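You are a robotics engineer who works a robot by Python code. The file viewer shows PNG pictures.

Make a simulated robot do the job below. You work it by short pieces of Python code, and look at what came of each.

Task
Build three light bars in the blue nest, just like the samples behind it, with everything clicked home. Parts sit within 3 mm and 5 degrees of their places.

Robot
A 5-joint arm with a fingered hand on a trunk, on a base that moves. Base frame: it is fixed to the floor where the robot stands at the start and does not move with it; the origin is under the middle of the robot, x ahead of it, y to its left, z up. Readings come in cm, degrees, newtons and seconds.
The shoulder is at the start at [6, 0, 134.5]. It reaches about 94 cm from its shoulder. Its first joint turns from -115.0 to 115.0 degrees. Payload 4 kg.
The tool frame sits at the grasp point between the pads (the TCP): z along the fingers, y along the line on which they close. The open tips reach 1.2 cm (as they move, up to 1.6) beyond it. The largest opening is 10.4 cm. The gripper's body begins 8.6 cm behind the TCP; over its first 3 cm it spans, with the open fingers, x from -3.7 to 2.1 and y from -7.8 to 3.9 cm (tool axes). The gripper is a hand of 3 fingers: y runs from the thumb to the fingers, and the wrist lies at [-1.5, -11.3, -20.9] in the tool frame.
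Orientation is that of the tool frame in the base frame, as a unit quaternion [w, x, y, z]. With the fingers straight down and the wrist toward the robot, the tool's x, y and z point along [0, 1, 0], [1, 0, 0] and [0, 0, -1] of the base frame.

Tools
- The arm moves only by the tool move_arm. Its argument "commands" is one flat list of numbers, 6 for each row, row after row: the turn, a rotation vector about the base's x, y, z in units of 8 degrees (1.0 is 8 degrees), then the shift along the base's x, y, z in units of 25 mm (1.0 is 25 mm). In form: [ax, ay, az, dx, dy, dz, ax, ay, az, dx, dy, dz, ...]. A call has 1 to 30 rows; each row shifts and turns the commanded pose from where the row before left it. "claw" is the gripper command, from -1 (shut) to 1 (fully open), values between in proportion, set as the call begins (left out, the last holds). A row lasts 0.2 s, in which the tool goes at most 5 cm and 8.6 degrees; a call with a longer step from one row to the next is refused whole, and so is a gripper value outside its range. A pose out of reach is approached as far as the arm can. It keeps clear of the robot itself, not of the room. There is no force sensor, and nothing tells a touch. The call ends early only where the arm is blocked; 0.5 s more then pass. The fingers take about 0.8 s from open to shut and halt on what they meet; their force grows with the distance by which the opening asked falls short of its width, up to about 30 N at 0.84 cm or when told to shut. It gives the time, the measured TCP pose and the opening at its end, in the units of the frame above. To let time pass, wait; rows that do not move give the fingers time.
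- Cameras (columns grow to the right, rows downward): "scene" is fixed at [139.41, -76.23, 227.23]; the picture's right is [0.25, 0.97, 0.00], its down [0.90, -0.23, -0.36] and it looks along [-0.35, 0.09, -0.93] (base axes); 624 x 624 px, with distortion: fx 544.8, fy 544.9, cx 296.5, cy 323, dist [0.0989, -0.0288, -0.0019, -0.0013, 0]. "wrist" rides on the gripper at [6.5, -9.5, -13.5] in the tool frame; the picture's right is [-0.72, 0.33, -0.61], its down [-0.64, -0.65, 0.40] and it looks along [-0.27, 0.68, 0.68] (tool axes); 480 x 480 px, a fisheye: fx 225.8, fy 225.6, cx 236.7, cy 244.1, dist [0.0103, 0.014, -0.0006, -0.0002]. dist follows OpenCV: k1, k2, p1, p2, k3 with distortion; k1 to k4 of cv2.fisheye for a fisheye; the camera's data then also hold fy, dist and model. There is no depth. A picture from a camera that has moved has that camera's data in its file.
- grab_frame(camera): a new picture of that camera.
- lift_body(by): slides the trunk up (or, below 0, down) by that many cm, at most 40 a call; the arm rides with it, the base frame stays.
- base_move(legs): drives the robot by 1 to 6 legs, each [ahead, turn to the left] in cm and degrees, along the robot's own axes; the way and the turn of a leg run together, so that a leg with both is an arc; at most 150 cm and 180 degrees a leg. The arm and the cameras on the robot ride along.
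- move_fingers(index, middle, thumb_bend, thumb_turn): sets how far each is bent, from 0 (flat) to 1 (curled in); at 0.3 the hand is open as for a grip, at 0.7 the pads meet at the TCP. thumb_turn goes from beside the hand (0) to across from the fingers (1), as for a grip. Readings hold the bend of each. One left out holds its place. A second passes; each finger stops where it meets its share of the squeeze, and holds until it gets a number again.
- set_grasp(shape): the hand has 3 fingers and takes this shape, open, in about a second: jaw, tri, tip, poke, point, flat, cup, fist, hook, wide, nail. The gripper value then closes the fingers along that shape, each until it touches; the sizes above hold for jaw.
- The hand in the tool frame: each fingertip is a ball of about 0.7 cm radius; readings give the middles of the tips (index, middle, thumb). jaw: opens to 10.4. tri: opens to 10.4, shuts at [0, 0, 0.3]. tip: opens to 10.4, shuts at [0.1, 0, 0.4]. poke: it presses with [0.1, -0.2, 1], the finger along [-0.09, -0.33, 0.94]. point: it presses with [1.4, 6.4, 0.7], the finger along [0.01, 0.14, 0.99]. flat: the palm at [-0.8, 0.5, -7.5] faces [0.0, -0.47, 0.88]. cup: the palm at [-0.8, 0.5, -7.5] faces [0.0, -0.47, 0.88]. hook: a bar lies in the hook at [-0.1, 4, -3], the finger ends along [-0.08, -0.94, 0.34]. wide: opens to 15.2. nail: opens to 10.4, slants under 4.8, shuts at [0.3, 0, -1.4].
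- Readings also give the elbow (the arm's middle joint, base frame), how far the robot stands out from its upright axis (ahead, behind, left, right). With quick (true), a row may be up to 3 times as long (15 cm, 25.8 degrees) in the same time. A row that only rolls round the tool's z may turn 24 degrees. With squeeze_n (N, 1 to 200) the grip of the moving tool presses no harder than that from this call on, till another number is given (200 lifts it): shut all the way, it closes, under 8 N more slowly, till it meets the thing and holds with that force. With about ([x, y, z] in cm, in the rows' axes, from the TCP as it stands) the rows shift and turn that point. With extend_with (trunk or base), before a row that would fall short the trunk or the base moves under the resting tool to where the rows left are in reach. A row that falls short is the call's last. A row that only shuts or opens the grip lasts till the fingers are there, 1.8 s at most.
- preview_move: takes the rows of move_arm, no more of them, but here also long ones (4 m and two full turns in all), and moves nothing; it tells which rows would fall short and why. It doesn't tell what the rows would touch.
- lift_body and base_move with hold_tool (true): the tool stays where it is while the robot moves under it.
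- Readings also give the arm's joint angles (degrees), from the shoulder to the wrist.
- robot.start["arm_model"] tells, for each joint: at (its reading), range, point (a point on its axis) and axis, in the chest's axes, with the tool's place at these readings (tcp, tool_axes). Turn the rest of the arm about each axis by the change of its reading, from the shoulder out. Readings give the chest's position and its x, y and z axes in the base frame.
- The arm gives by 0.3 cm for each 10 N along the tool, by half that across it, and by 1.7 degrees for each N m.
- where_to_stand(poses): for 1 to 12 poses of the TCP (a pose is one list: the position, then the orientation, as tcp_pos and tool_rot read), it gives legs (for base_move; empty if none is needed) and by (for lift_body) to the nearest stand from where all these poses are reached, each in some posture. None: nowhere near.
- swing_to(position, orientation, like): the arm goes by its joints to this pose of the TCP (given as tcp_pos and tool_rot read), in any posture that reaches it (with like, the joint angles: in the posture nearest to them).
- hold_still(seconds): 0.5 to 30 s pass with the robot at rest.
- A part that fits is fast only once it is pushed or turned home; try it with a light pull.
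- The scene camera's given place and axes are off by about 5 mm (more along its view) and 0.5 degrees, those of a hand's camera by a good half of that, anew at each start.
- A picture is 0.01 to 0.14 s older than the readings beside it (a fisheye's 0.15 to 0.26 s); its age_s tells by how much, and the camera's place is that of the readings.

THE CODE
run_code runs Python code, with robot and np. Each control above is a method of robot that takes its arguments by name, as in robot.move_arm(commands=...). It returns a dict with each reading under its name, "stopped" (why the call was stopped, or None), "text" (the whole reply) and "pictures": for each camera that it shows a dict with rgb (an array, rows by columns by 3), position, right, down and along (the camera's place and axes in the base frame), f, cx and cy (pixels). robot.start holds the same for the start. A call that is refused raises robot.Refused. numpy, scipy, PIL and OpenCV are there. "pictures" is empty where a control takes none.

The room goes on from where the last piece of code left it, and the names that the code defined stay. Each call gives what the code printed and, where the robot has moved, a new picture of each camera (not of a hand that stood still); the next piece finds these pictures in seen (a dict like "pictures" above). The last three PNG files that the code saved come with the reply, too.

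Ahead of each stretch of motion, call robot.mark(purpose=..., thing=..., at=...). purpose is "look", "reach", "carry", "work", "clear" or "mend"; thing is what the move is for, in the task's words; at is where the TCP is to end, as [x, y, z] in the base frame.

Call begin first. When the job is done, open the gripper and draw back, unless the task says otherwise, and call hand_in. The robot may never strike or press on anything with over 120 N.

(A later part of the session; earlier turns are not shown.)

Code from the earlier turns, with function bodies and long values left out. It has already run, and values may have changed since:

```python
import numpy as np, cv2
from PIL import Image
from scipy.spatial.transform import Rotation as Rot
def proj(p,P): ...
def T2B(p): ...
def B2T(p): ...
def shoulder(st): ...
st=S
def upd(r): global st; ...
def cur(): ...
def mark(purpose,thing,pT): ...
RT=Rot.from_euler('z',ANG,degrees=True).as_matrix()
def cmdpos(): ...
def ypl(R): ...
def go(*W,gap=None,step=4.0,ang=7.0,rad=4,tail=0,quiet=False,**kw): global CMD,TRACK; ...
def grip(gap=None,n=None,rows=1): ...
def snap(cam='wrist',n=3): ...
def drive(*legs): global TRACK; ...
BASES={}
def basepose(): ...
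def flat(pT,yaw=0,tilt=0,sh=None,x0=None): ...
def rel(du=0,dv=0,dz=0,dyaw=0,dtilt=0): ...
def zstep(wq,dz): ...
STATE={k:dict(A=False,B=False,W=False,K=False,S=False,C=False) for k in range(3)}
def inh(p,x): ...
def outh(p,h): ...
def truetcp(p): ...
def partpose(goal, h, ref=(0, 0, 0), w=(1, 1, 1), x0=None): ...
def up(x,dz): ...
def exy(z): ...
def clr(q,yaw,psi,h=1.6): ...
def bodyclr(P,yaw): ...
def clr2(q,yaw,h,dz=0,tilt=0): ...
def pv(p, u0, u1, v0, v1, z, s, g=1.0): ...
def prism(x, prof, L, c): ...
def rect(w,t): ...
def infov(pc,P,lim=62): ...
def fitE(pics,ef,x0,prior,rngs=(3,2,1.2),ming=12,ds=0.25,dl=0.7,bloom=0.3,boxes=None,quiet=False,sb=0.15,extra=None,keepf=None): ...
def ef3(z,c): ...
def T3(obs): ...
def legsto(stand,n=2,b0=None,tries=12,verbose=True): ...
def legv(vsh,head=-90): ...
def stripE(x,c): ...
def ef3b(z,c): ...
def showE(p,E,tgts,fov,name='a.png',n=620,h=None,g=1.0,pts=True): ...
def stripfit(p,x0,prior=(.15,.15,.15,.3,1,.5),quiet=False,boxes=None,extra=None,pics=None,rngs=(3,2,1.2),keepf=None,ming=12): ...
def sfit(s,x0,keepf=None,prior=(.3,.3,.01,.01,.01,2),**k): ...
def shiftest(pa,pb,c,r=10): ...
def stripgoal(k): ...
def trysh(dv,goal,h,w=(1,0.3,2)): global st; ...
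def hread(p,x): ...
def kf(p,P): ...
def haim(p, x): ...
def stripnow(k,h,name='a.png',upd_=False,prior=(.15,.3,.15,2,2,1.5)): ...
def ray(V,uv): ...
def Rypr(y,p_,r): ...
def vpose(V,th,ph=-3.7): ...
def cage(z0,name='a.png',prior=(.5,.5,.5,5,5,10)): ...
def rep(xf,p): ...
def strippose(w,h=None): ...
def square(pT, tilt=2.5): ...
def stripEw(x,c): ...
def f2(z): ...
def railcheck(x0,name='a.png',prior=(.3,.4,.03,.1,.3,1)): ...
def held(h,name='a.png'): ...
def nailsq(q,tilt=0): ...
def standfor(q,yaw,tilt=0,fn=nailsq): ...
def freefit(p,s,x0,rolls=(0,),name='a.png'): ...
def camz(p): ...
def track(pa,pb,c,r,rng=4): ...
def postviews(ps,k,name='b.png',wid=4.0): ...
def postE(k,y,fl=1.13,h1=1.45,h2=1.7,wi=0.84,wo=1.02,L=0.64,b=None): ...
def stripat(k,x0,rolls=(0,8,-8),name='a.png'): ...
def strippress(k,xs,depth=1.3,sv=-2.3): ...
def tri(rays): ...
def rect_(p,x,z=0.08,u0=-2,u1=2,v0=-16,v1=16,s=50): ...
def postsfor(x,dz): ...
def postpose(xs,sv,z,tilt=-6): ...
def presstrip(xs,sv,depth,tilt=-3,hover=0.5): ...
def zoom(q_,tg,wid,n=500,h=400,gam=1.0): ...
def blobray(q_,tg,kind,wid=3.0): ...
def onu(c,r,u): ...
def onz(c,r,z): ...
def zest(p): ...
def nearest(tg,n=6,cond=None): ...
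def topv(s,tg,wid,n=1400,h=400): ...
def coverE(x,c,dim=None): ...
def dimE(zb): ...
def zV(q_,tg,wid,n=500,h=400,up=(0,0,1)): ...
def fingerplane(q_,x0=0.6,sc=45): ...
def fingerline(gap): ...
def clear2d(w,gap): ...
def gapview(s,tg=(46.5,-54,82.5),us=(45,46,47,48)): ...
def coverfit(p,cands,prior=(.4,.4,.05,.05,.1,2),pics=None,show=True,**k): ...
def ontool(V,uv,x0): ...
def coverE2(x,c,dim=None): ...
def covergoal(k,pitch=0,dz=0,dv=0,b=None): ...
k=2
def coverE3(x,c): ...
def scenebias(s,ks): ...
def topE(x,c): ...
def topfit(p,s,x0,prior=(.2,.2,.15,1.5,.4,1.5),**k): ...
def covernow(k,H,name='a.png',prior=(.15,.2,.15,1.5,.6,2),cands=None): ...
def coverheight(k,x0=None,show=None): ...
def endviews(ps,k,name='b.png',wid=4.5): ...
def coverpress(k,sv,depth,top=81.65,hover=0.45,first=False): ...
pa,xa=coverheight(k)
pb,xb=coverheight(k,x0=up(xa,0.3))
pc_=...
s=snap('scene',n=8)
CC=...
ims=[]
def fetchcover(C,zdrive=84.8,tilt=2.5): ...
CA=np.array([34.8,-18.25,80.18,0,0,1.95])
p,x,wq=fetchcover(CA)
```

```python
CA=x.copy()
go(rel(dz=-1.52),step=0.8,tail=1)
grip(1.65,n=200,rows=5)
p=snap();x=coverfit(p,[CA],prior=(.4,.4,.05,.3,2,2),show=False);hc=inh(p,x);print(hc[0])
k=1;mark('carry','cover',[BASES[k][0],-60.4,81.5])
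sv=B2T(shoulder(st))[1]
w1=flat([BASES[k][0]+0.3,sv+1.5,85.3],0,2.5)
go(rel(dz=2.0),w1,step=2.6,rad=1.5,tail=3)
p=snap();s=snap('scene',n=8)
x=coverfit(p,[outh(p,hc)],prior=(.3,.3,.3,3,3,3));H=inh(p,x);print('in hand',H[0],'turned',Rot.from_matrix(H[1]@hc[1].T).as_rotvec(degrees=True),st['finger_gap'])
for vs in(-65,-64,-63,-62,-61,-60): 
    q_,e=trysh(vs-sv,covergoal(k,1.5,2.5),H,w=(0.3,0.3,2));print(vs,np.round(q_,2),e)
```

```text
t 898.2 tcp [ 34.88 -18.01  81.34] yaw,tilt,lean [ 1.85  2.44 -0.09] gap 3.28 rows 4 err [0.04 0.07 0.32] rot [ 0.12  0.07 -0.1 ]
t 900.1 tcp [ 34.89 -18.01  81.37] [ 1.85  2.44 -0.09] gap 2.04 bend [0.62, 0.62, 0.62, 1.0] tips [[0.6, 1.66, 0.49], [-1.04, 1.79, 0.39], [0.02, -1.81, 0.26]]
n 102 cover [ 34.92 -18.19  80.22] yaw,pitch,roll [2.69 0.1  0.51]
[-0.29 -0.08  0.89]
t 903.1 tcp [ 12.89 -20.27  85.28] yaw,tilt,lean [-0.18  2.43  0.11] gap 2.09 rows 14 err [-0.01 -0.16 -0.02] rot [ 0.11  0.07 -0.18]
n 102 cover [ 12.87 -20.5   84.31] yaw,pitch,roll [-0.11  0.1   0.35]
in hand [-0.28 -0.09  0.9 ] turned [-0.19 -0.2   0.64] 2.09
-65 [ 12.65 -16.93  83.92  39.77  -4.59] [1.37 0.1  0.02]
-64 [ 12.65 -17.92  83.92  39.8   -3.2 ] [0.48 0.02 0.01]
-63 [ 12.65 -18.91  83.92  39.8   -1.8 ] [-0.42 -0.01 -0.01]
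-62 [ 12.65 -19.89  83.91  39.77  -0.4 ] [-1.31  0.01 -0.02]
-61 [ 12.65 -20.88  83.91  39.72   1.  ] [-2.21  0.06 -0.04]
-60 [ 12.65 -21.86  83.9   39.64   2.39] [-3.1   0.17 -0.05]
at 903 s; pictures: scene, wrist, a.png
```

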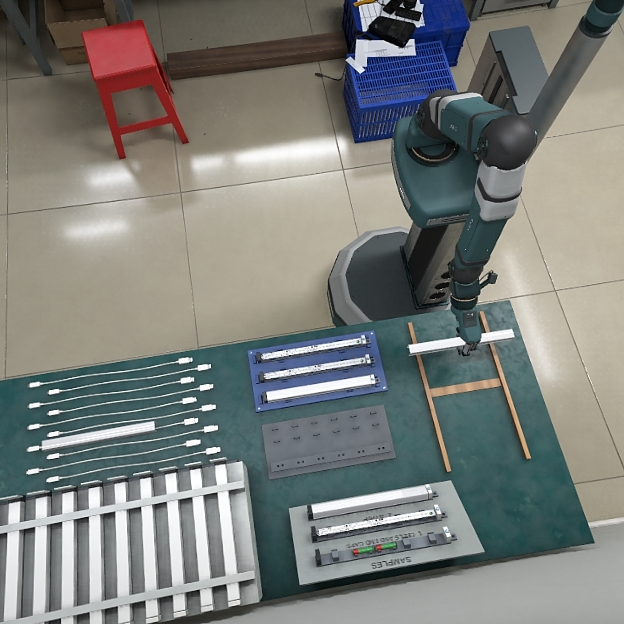

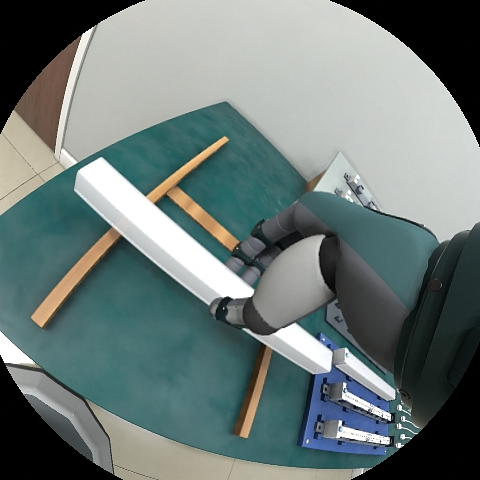

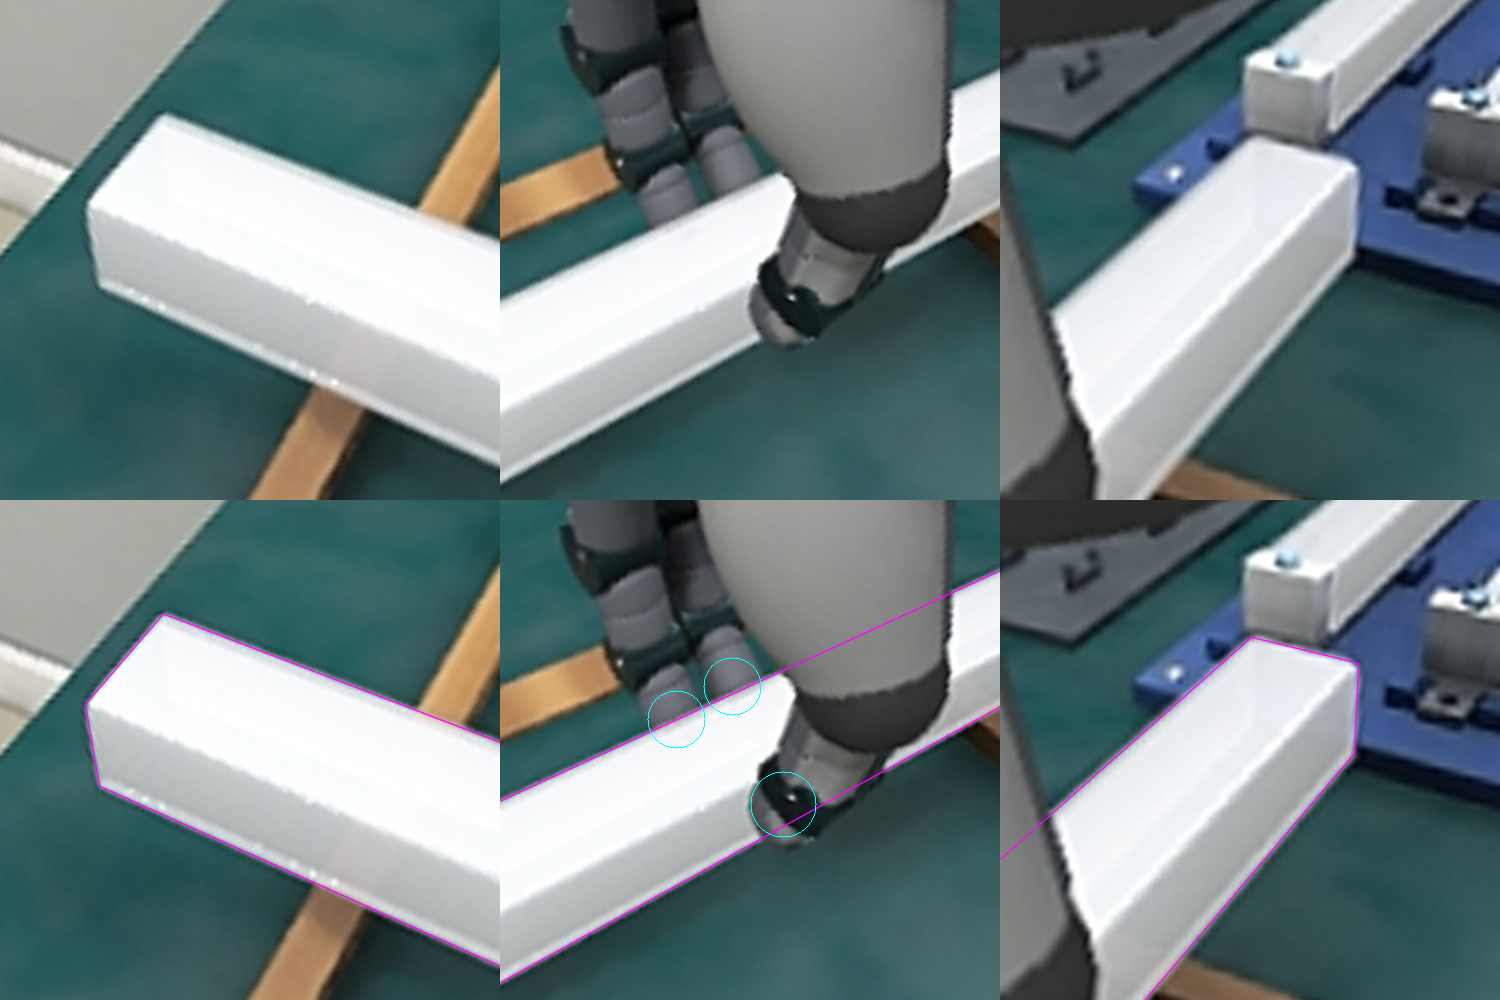

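```python
drive(legv(-63.3));upd(robot.hold_still(seconds=0.5));print(B2T(shoulder(st)))
p=snap();x=coverfit(p,[outh(p,H)],prior=(.1,.15,.1,1.5,.6,2),show=False);H=inh(p,x)
w=partpose(covergoal(k,1.5,3.0,0.1),H,w=(0.3,0.3,2));print(w,partpose.err)
go(zstep(w,0.4),w,step=1.2,rad=0.4,tail=3)
p,x,H=covernow(k,H)
```

```text
t 905.7 tcpT [ 12.81 -61.73  85.37] al,th,ph,off [-0.   39.34 -0.19  0.09] gap 2.09 shT [-34.89 -63.27 118.47] head -90.13 q [-90.2, 44.0, 0.0, 127.4, 0.0, -30.7, 0.2]
[-34.74 -63.29 118.47]
n 71 cover [ 12.74 -61.93  84.42] yaw,pitch,roll [-0.12 -0.22  0.48]
[np.float64(12.609120637405985), np.float64(-60.25748919568742), np.float64(84.4416183593015), np.float64(39.781879920892166), np.float64(-1.9263372804115009)] [-0.63 -0.02 -0.01]
t 907.5 tcp [ 12.87 -60.23  84.54] yaw,tilt,lean [0.19 2.86 1.26] gap 2.09 rows 6 err [0.26 0.03 0.1 ] rot [ 0.03 -0.1   0.03]
n 110 82 bases [[6.79, -60.55, 0.05], [12.59, -60.56, 0.05], [18.41, -60.58, 0.04]] 
 yaw,pitch,roll [ 0.18  0.69 -0.37] 
 in hand [-0.18 -0.04  0.98] turned in hand [-0.17 -0.18 -0.02] gap 2.09 true-aim [0.14 0.14 0.1 ]
  black end u +0.23 v -14.08 bottom 82.30
       post u +0.22 v -10.75 bottom 82.34
       post u +0.16 v +5.86 bottom 82.55
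       post u +0.15 v +11.87 bottom 82.62
  white end u +0.14 v +14.67 bottom 82.65
at 908 s; pictures: scene, wrist, a.png
```

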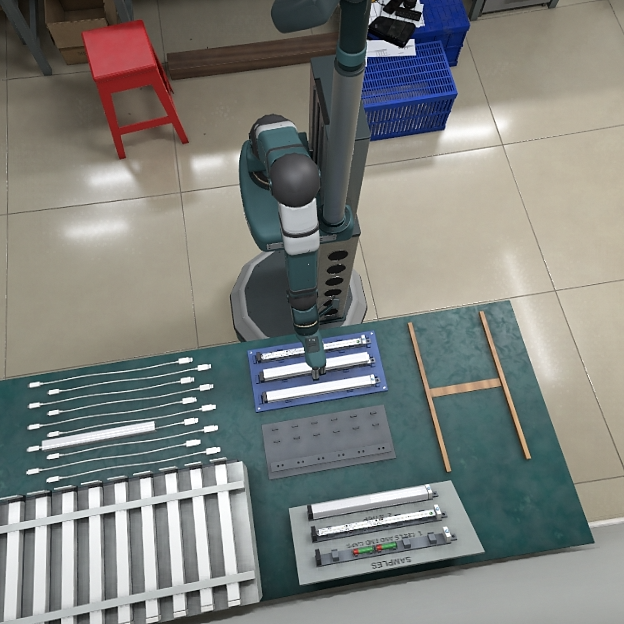

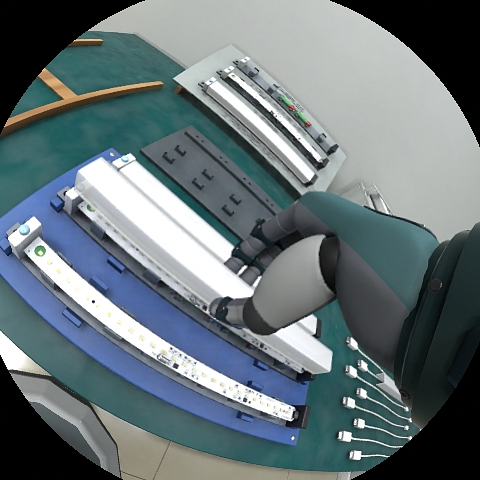

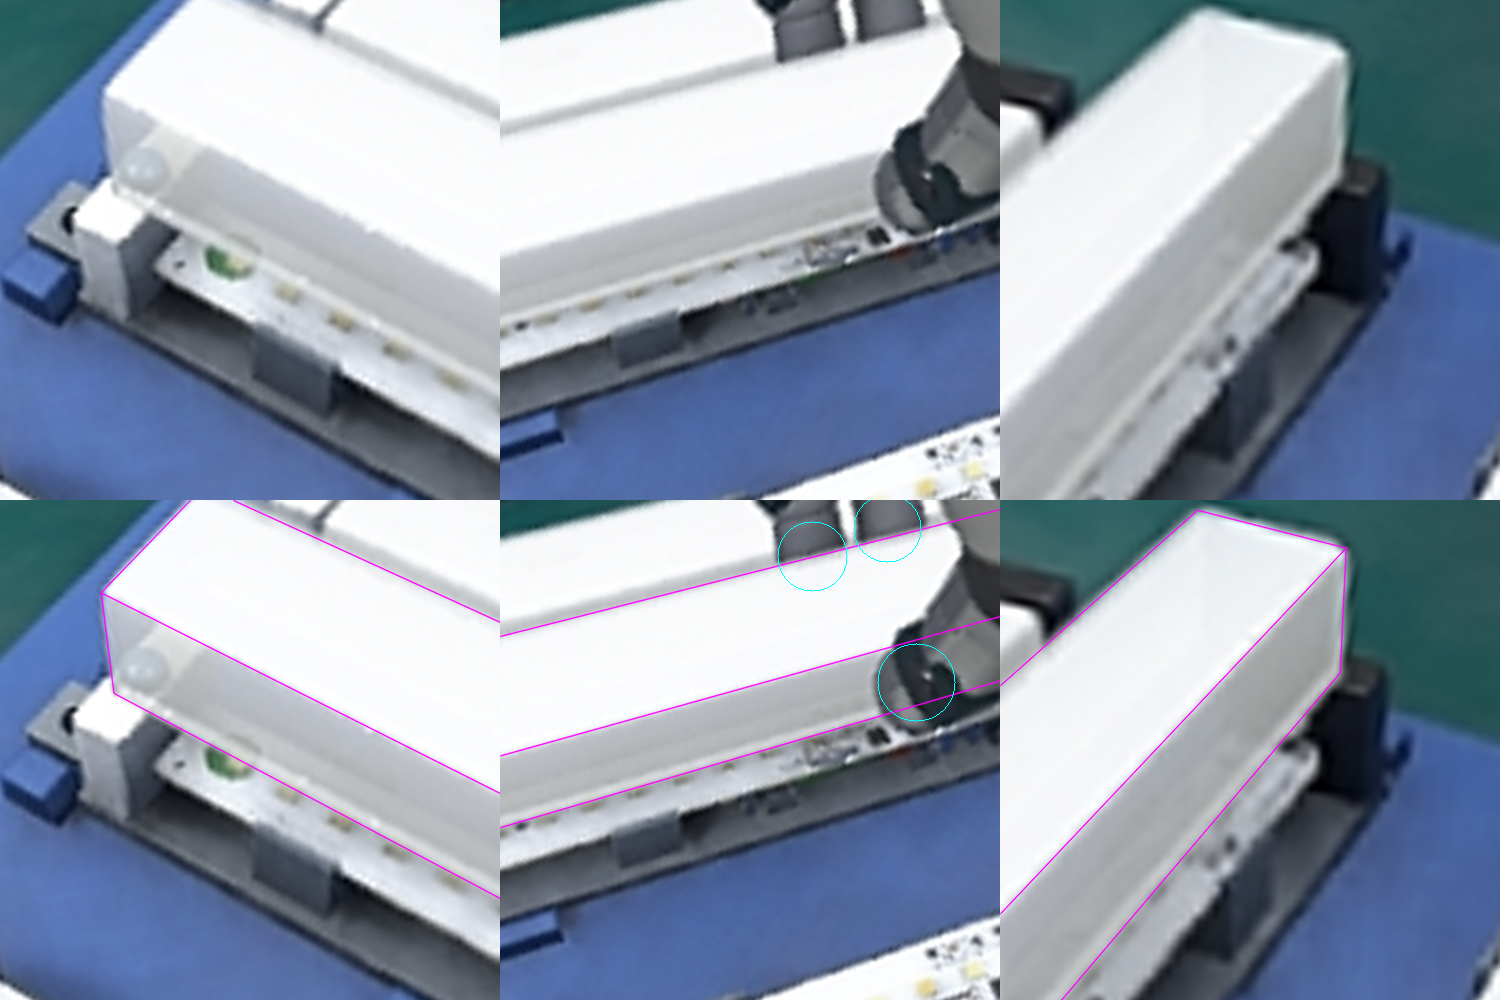

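```python
d=dict(du=-0.19,dv=-0.2,dyaw=-0.18)
go(rel(dz=-0.35,**d),rel(dz=-1.05,**d),step=0.3,rad=0.03,tail=3)
p,x,H=covernow(k,H)
```

```text
t 909.2 tcp [ 12.58 -60.49  83.43] yaw,tilt,lean [0.11 2.79 1.18] gap 2.08 rows 8 err [ 0.16 -0.03  0.03] rot [-0.   -0.02  0.12]
n 110 82 bases [[6.79, -60.55, 0.05], [12.59, -60.56, 0.05], [18.45, -60.48, -0.07]] 
 yaw,pitch,roll [ 1.09  0.46 -0.56] 
 in hand [-0.24 -0.05  0.96] turned in hand [-0.19 -0.01 -1.04] gap 2.08 true-aim [0.2  0.09 0.1 ]
  black end u +0.31 v -14.42 bottom 81.33
       post u +0.25 v -11.09 bottom 81.36
       post u -0.07 v +5.53 bottom 81.49
       post u -0.18 v +11.54 bottom 81.54
  white end u -0.23 v +14.34 bottom 81.57
at 909 s; pictures: scene, wrist, a.png
```

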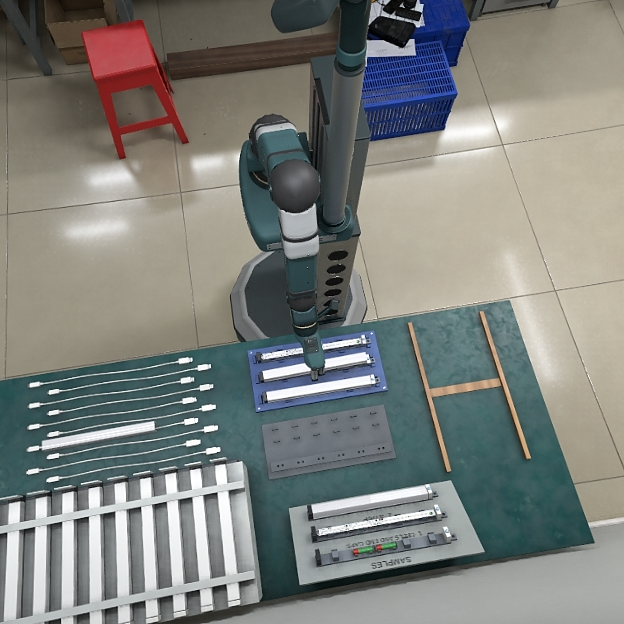

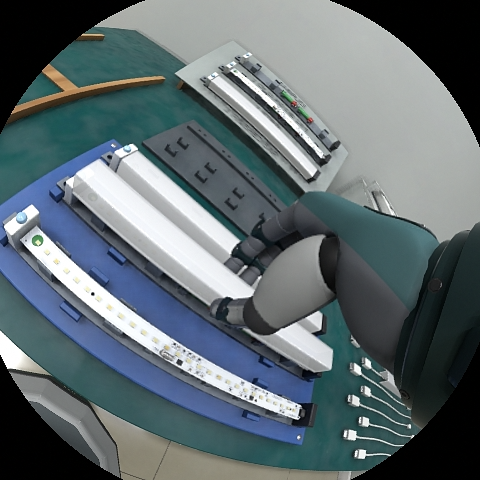

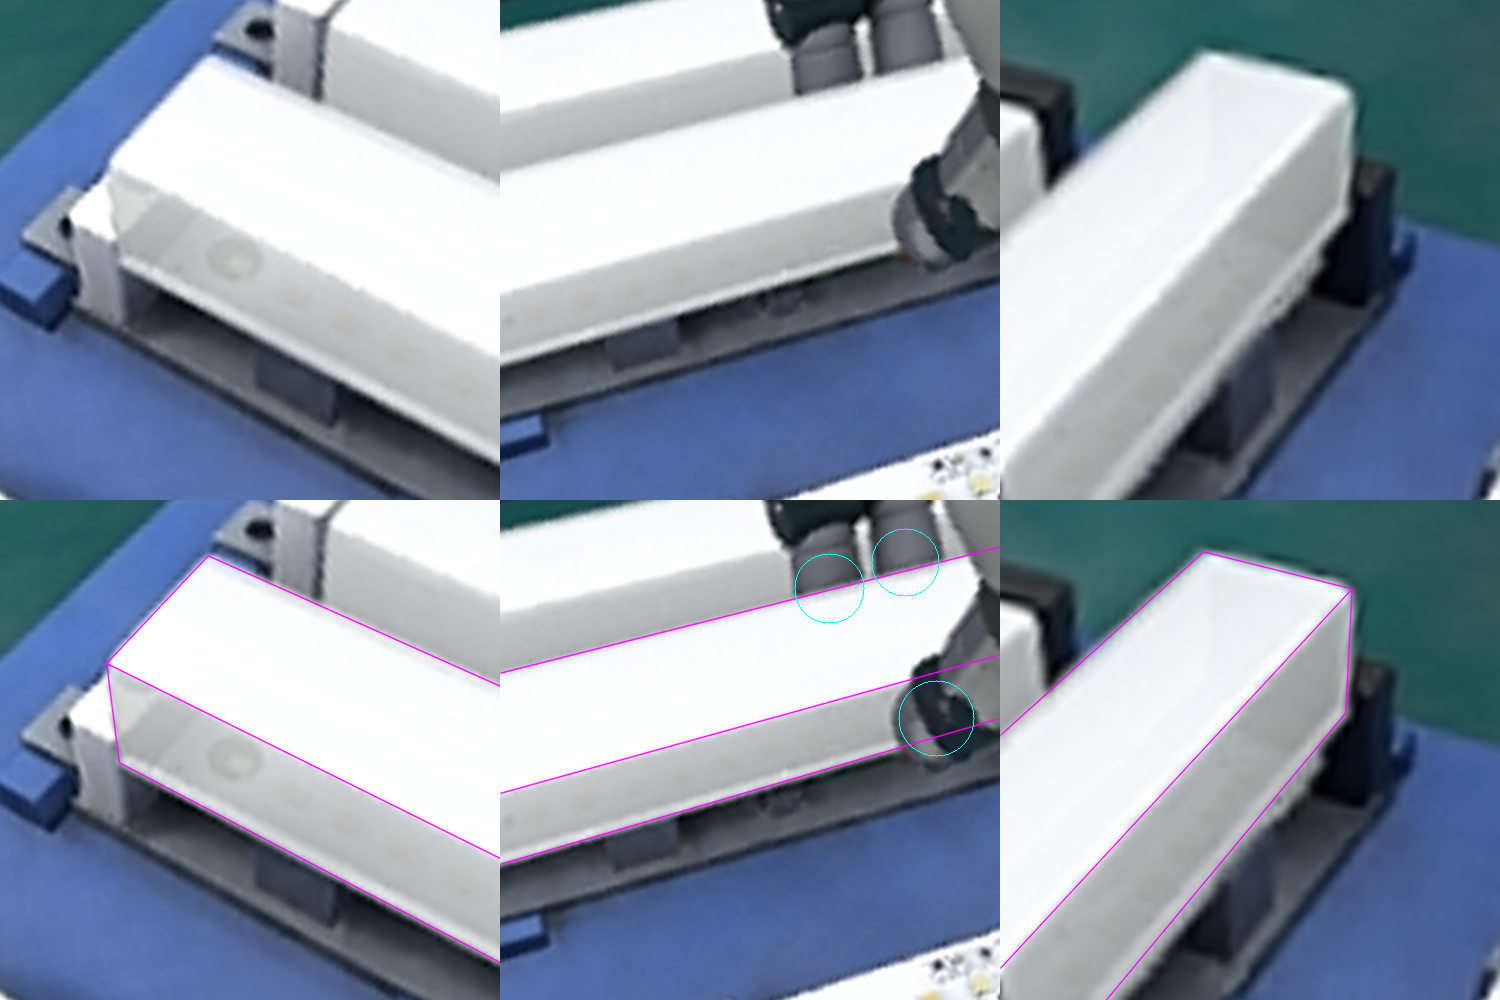

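```python
go(rel(du=-0.04,dv=0.08,dz=0.0,dyaw=-0.8),step=0.2,ang=0.8,tail=2)
p,x,H=covernow(k,H)
```

```text
t 910.3 tcp [ 12.43 -60.43  83.49] yaw,tilt,lean [-0.55  2.99  1.77] gap 2.08 rows 5 err [ 0.05 -0.04  0.09] rot [-0.06 -0.23  0.26]
n 109 82 bases [[6.79, -60.55, 0.05], [12.58, -60.56, 0.06], [18.45, -60.48, -0.08]] 
 yaw,pitch,roll [ 0.53  1.12 -1.13] 
 in hand [-0.21 -0.02  0.98] turned in hand [-0.51  0.06 -0.13] gap 2.08 true-aim [0.11 0.03 0.08]
  black end u +0.07 v -14.34 bottom 81.13
       post u +0.04 v -11.01 bottom 81.19
       post u -0.11 v +5.60 bottom 81.52
       post u -0.17 v +11.61 bottom 81.64
  white end u -0.19 v +14.41 bottom 81.69
at 910 s; pictures: scene, wrist, a.png
```

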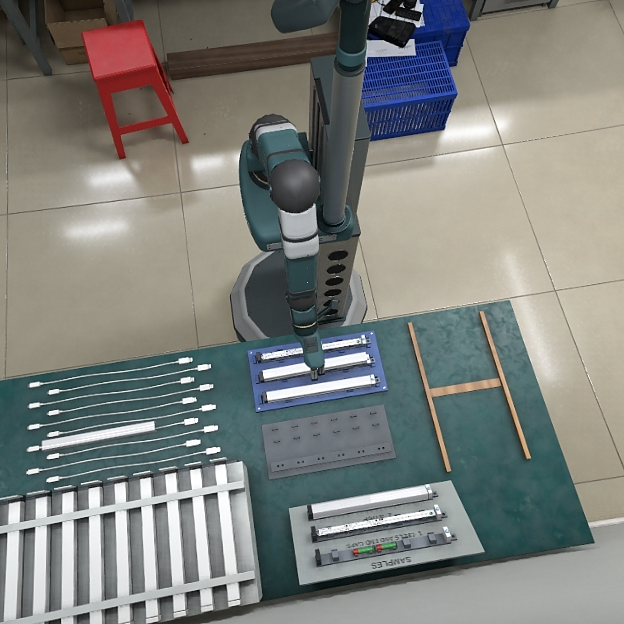

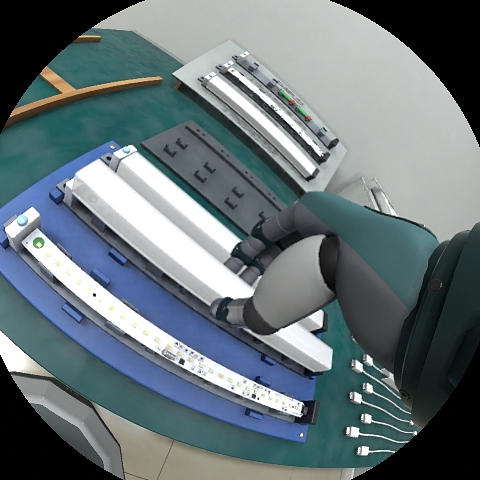

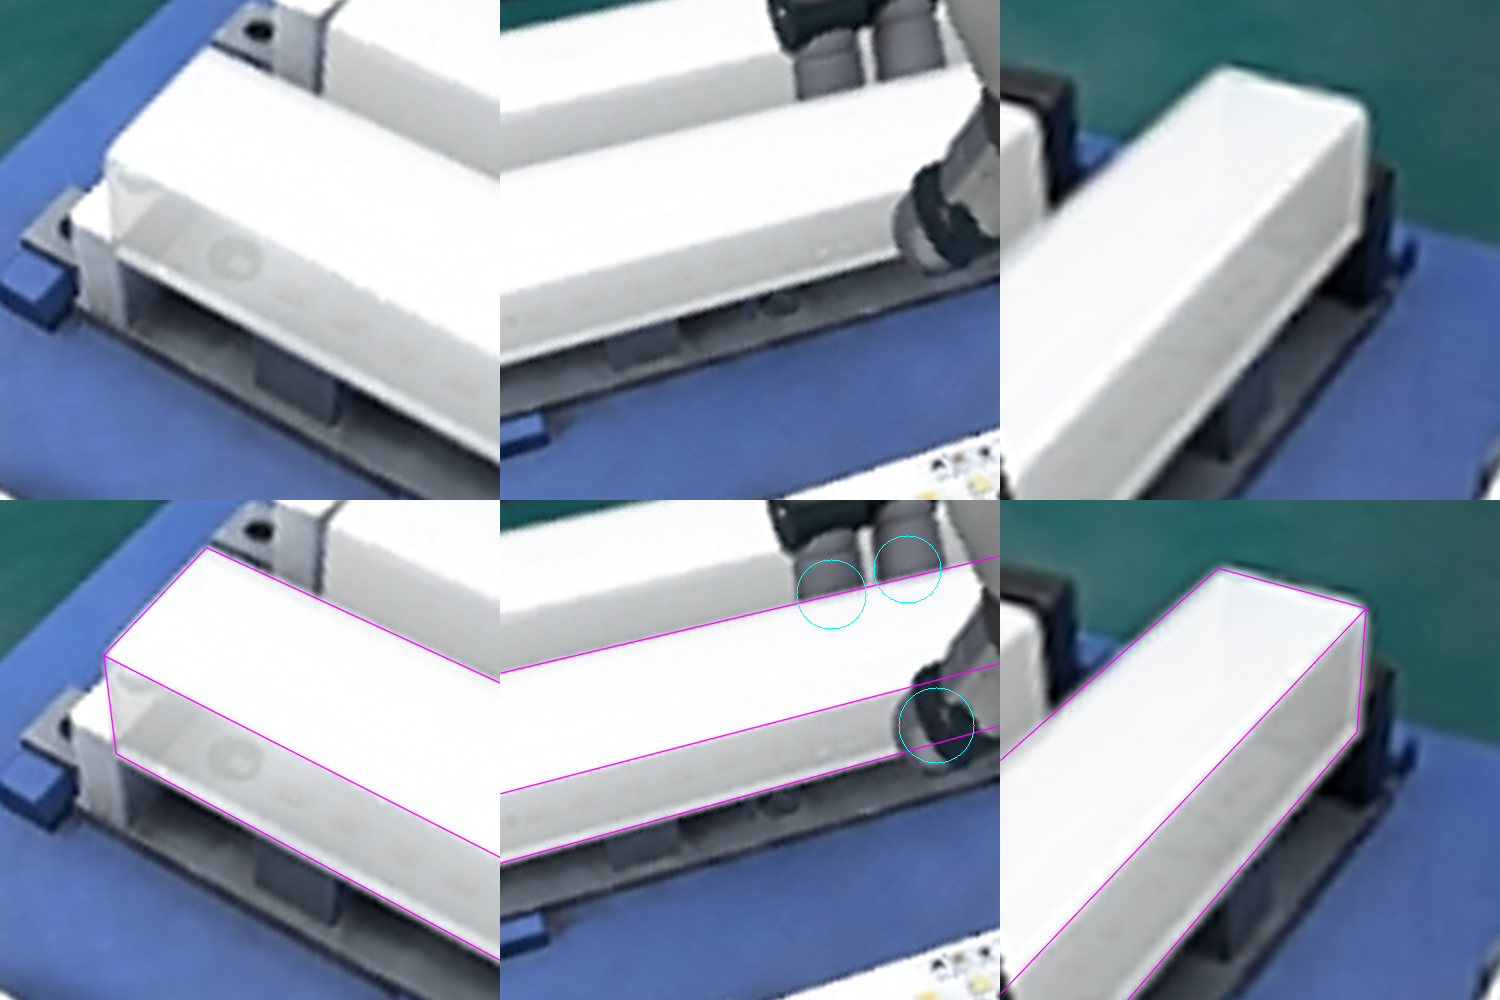

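```python
go(rel(du=0.07,dz=-0.08,dyaw=-0.5),rel(du=0.07,dz=-0.33,dyaw=-0.5),step=0.2,ang=0.5,rad=0.02,tail=2)
p,x,H=covernow(k,H)
e=covernow.e;u5=e[0]-5.57*np.radians(e[3]);u11=e[0]-11.58*np.radians(e[3])
if abs(u5)<0.09 and abs(u11)<0.11 and e[1]>0.0:
    go(rel(dz=-0.7),step=0.24,tail=2)
    p,x,H=covernow(k,H)
```

```text
t 911.7 tcp [ 12.47 -60.48  83.04] yaw,tilt,lean [-1.29  2.97  2.12] gap 2.12 rows 6 err [ 0.04 -0.09 -0.03] rot [-0.09 -0.2   0.01]
n 106 81 bases [[6.79, -60.55, 0.05], [12.59, -60.56, 0.07], [18.46, -60.46, -0.08]] 
 yaw,pitch,roll [-0.54  1.38 -1.15] 
 in hand [-0.21 -0.01  0.99] turned in hand [ 0.01 -0.3   0.36] gap 2.12 true-aim [0.1  0.07 0.04]
  black end u -0.13 v -14.28 bottom 80.69
       post u -0.10 v -10.95 bottom 80.77
       post u +0.05 v +5.67 bottom 81.17
       post u +0.11 v +11.67 bottom 81.31
  white end u +0.14 v +14.47 bottom 81.38
t 913.0 tcp [ 12.5  -60.59  82.37] yaw,tilt,lean [-1.37  2.96  2.12] gap 2.07 rows 6 err [ 0.06 -0.21  0.  ] rot [-0.09 -0.2  -0.06]
n 102 82 bases [[6.79, -60.55, 0.05], [12.58, -60.56, 0.0], [18.47, -60.47, -0.06]] 
 yaw,pitch,roll [-0.07  1.68 -2.03] 
 in hand [-0.22  0.    1.  ] turned in hand [-0.88  0.36 -0.44] gap 2.07 true-aim [ 0.13 -0.03  0.06]
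  black end u +0.06 v -14.37 bottom 79.92
       post u +0.06 v -11.04 bottom 80.02
       post u +0.08 v +5.57 bottom 80.50
       post u +0.09 v +11.58 bottom 80.68
  white end u +0.09 v +14.37 bottom 80.76
at 913 s; pictures: scene, wrist, a.png
```

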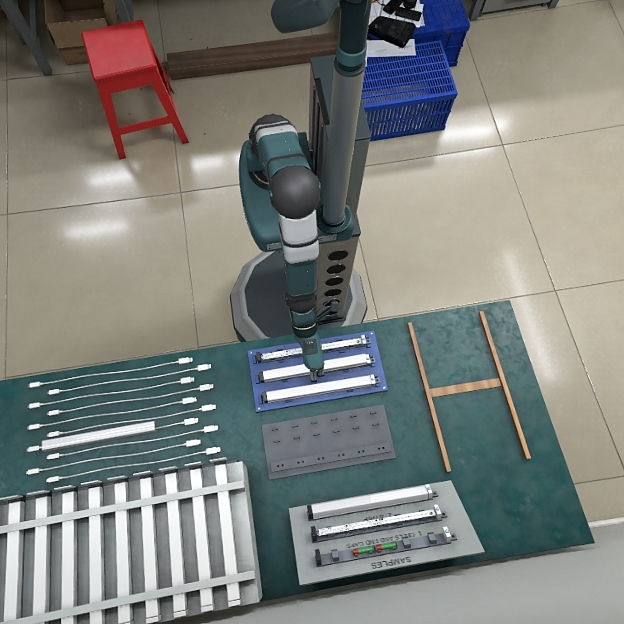

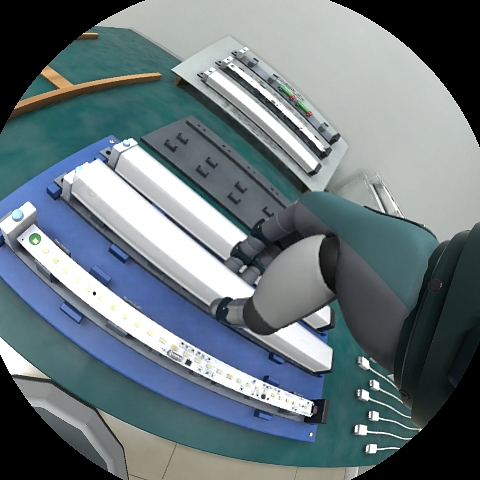

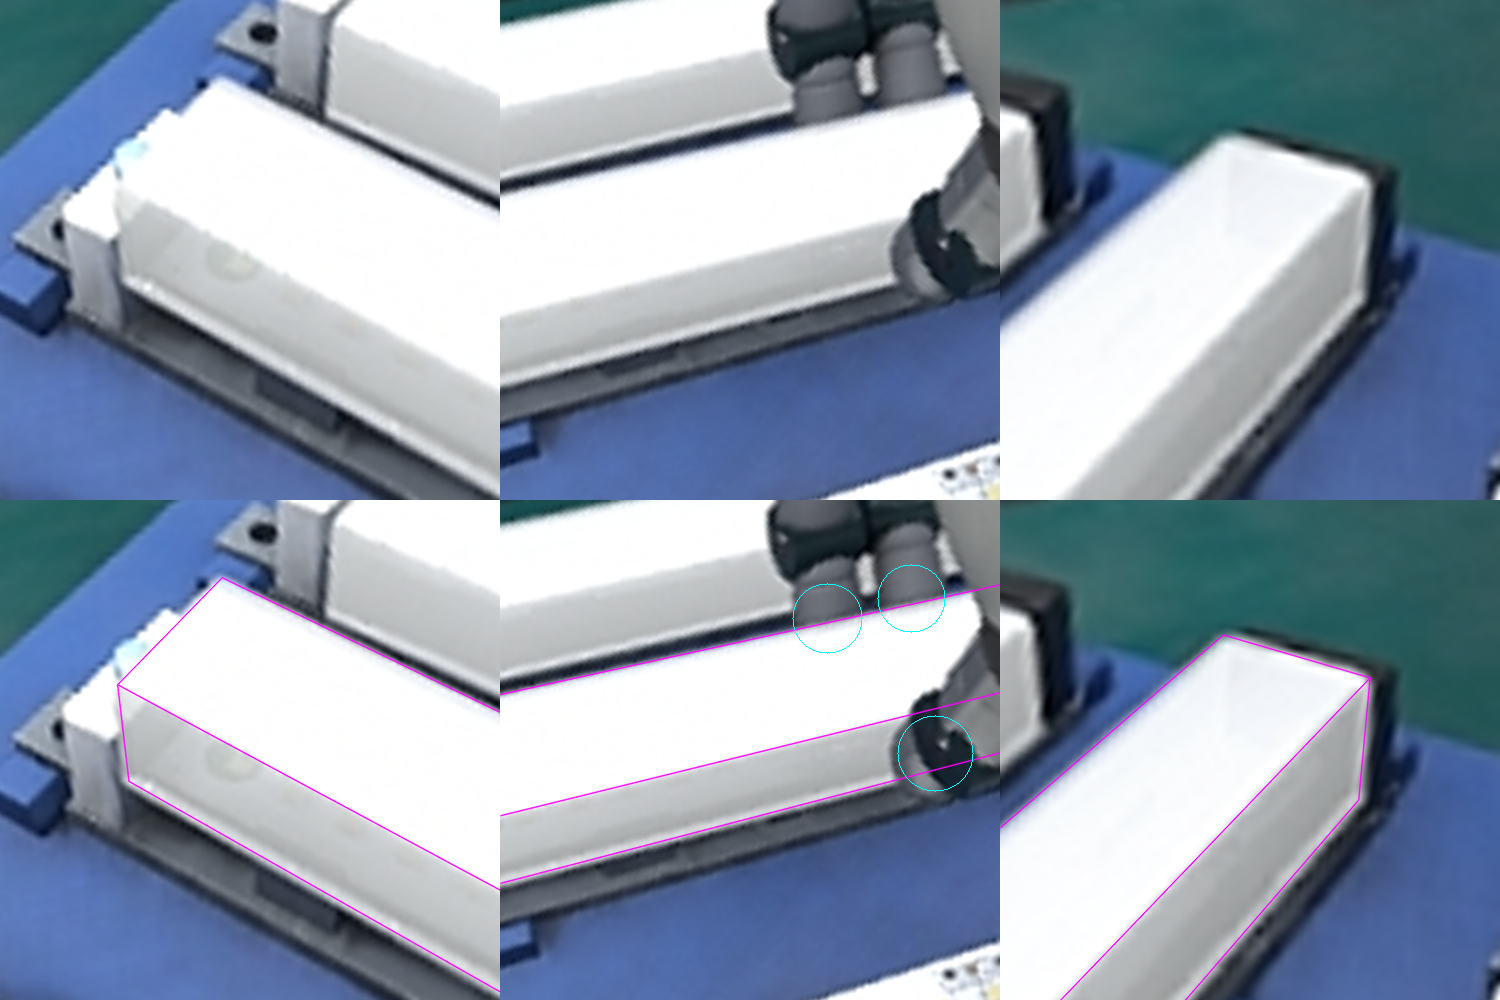

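```python
go(rel(du=-0.05,dv=0.05,dz=-0.92),step=0.24,tail=2)
p0,x0=coverheight(k,x0=covergoal(k,0.5,0.1))
mark('work','cover',B2T(cmdpos())+[0,0,-0.4])
go(rel(dz=-0.5),step=0.25,tail=2)
pa,xa=coverheight(k)
endviews([p0,pa],k,wid=6)
```

```text
t 914.6 tcp [ 12.42 -60.4   81.56] yaw,tilt,lean [-1.29  2.97  2.12] gap 2.07 rows 7 err [ 0.04 -0.07  0.11] rot [-0.13 -0.2   0.01]
W424 base [ 12.55 -60.56   0.02] cover u -0.03 v +0.01 proud black/mid/white [ 0.02 -0.   -0.03] n 110 tcp [ 12.48 -60.33  81.48] F 3
t 915.9 tcp [ 12.43 -60.35  81.39] yaw,tilt,lean [-1.29  2.88  2.19] gap 2.07 rows 6 err [ 0.05 -0.01  0.43] rot [-0.06 -0.11  0.01]
W426 base [ 12.59 -60.56   0.03] cover u -0.01 v -0.01 proud black/mid/white [ 0.02 -0.   -0.03] n 109 tcp [ 12.52 -60.36  81.42] F 14
at 916 s; pictures: scene, wrist, b.png
```

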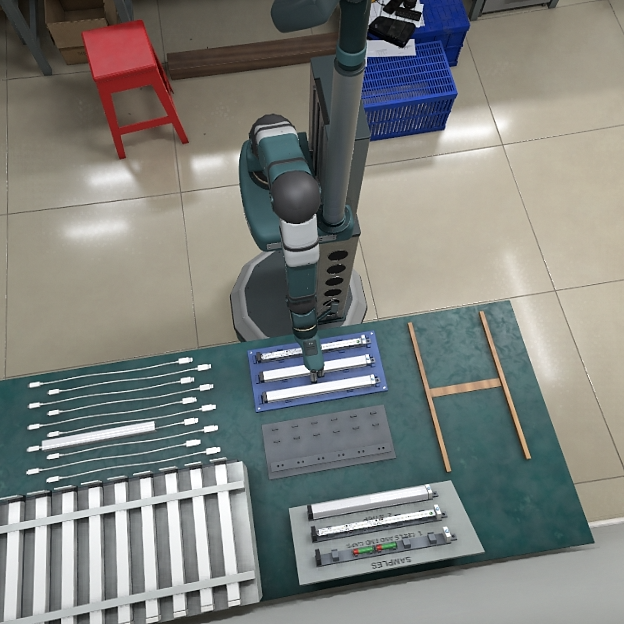

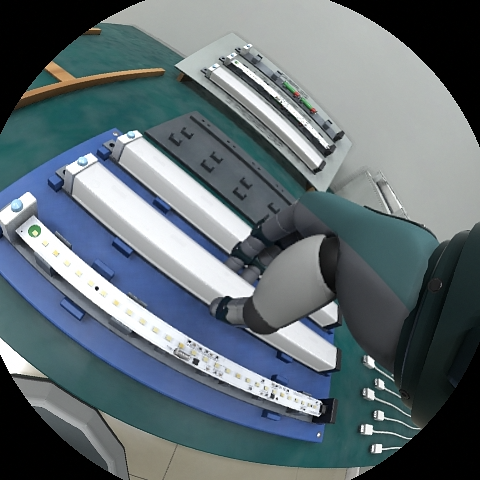

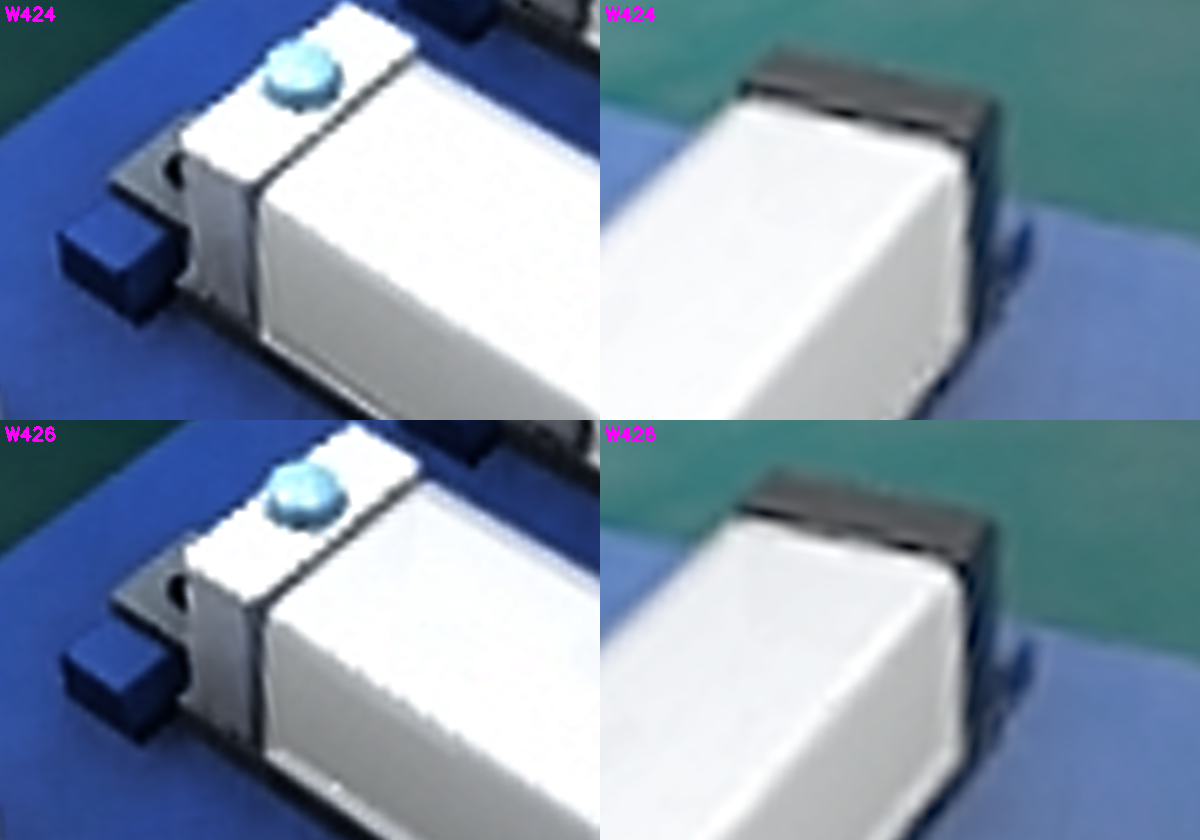

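```python
go(rel(dz=0.78),step=0.3,tail=3)
pb,xb=coverheight(k,x0=up(xa,0.3))
endviews([pa,pb],k,wid=6)
```

```text
t 917.4 tcp [ 12.35 -60.32  81.63] yaw,tilt,lean [-1.37  2.72  2.18] gap 2.07 rows 7 err [-0.03  0.01 -0.11] rot [-0.07  0.05 -0.06]
W428 base [ 12.68 -60.56  -0.24] cover u -0.17 v +0.04 proud black/mid/white [0.08 0.21 0.34] n 110 tcp [ 12.46 -60.32  81.72] F -4
at 917 s; pictures: scene, wrist, b.png
```

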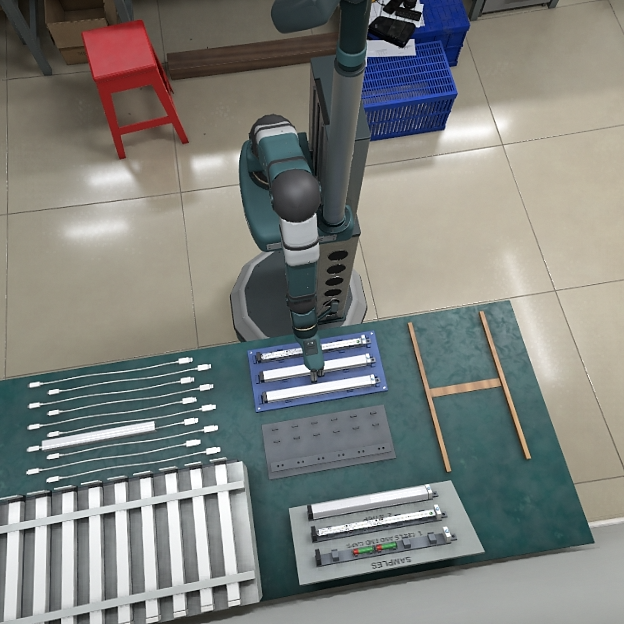

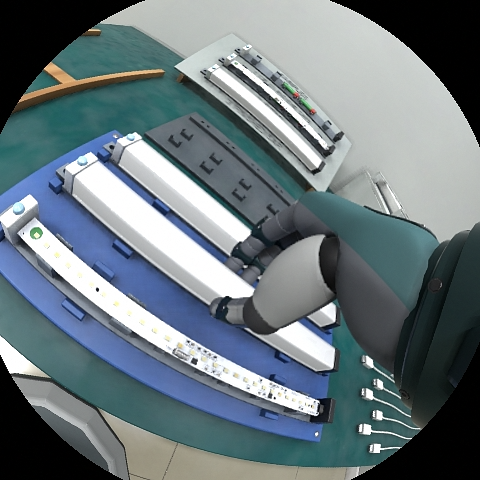

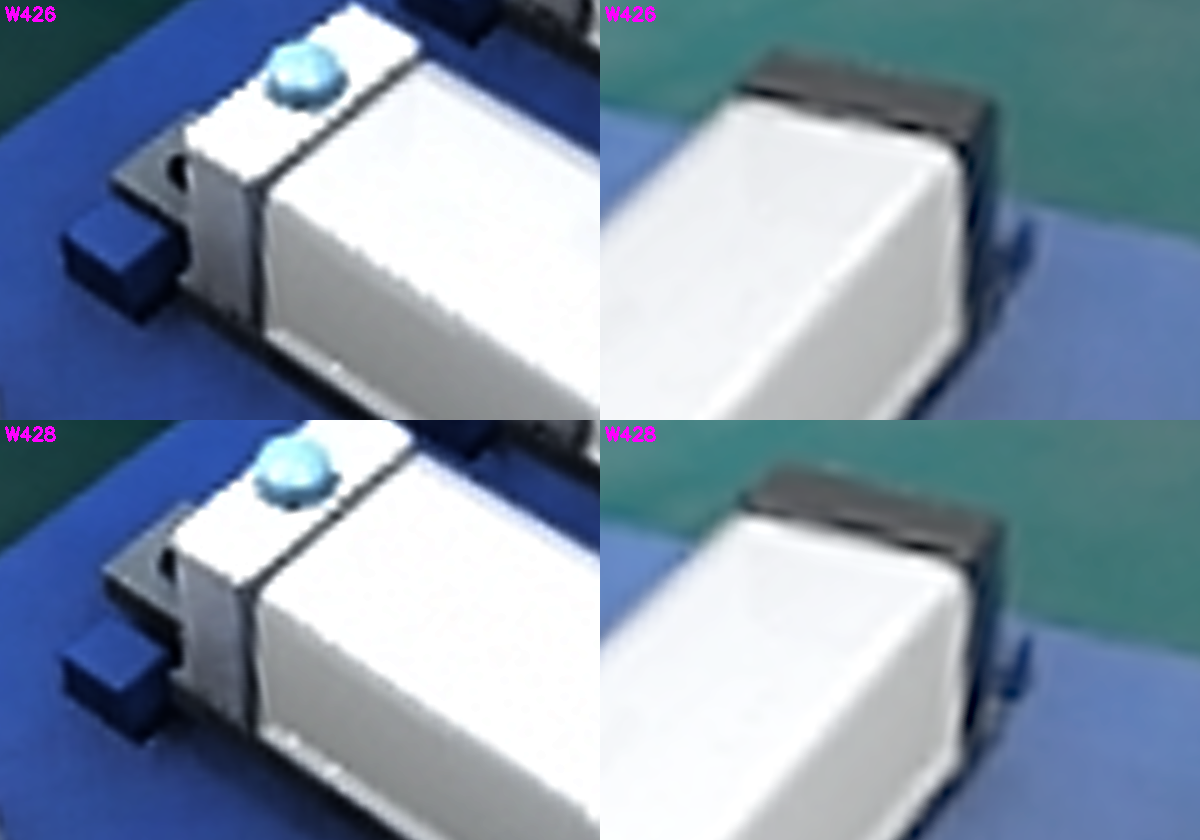

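```python
go(rel(dz=-1.0),step=0.3,tail=1)
go(rel(dz=0.6),step=0.6,quiet=True)
mark('clear','cover',B2T(cur()[0])+[0,0,3])
grip(3.0,rows=3)
STATE[1]['C']=True
pc_,xc=coverheight(k)
endviews([pa,pc_],k,wid=6)
print(basepose(),B2T(shoulder(st)),st['stands out'])
s=snap('scene',n=6);Image.fromarray(cv2.resize(s['rgb'],None,fx=2,fy=2,interpolation=cv2.INTER_CUBIC)).save('a.png')
```

```text
t 918.9 tcp [ 12.42 -60.38  81.27] yaw,tilt,lean [-1.29  2.88  2.19] gap 2.2 rows 6 err [ 0.04 -0.04  0.53] rot [-0.06 -0.11  0.01]
t 921.2 tcp [ 12.39 -60.37  81.37] [-1.2   2.56  2.17] gap 3.04 bend [0.59, 0.58, 0.58, 1.0] tips [[0.59, 2.05, 0.45], [-1.08, 2.2, 0.45], [-0.08, -2.31, 0.3]]
W430 base [ 12.6  -60.56   0.01] cover u -0.02 v +0.05 proud black/mid/white [ 0.02 -0.   -0.03] n 112 tcp [ 12.43 -60.28  81.42] F 1
[-34.66 -57.35 -90.13] [-34.72 -63.43 118.56] [28.6, 28.6, 53.0, 32.6]
at 921 s; pictures: scene, wrist, b.png, a.png
```

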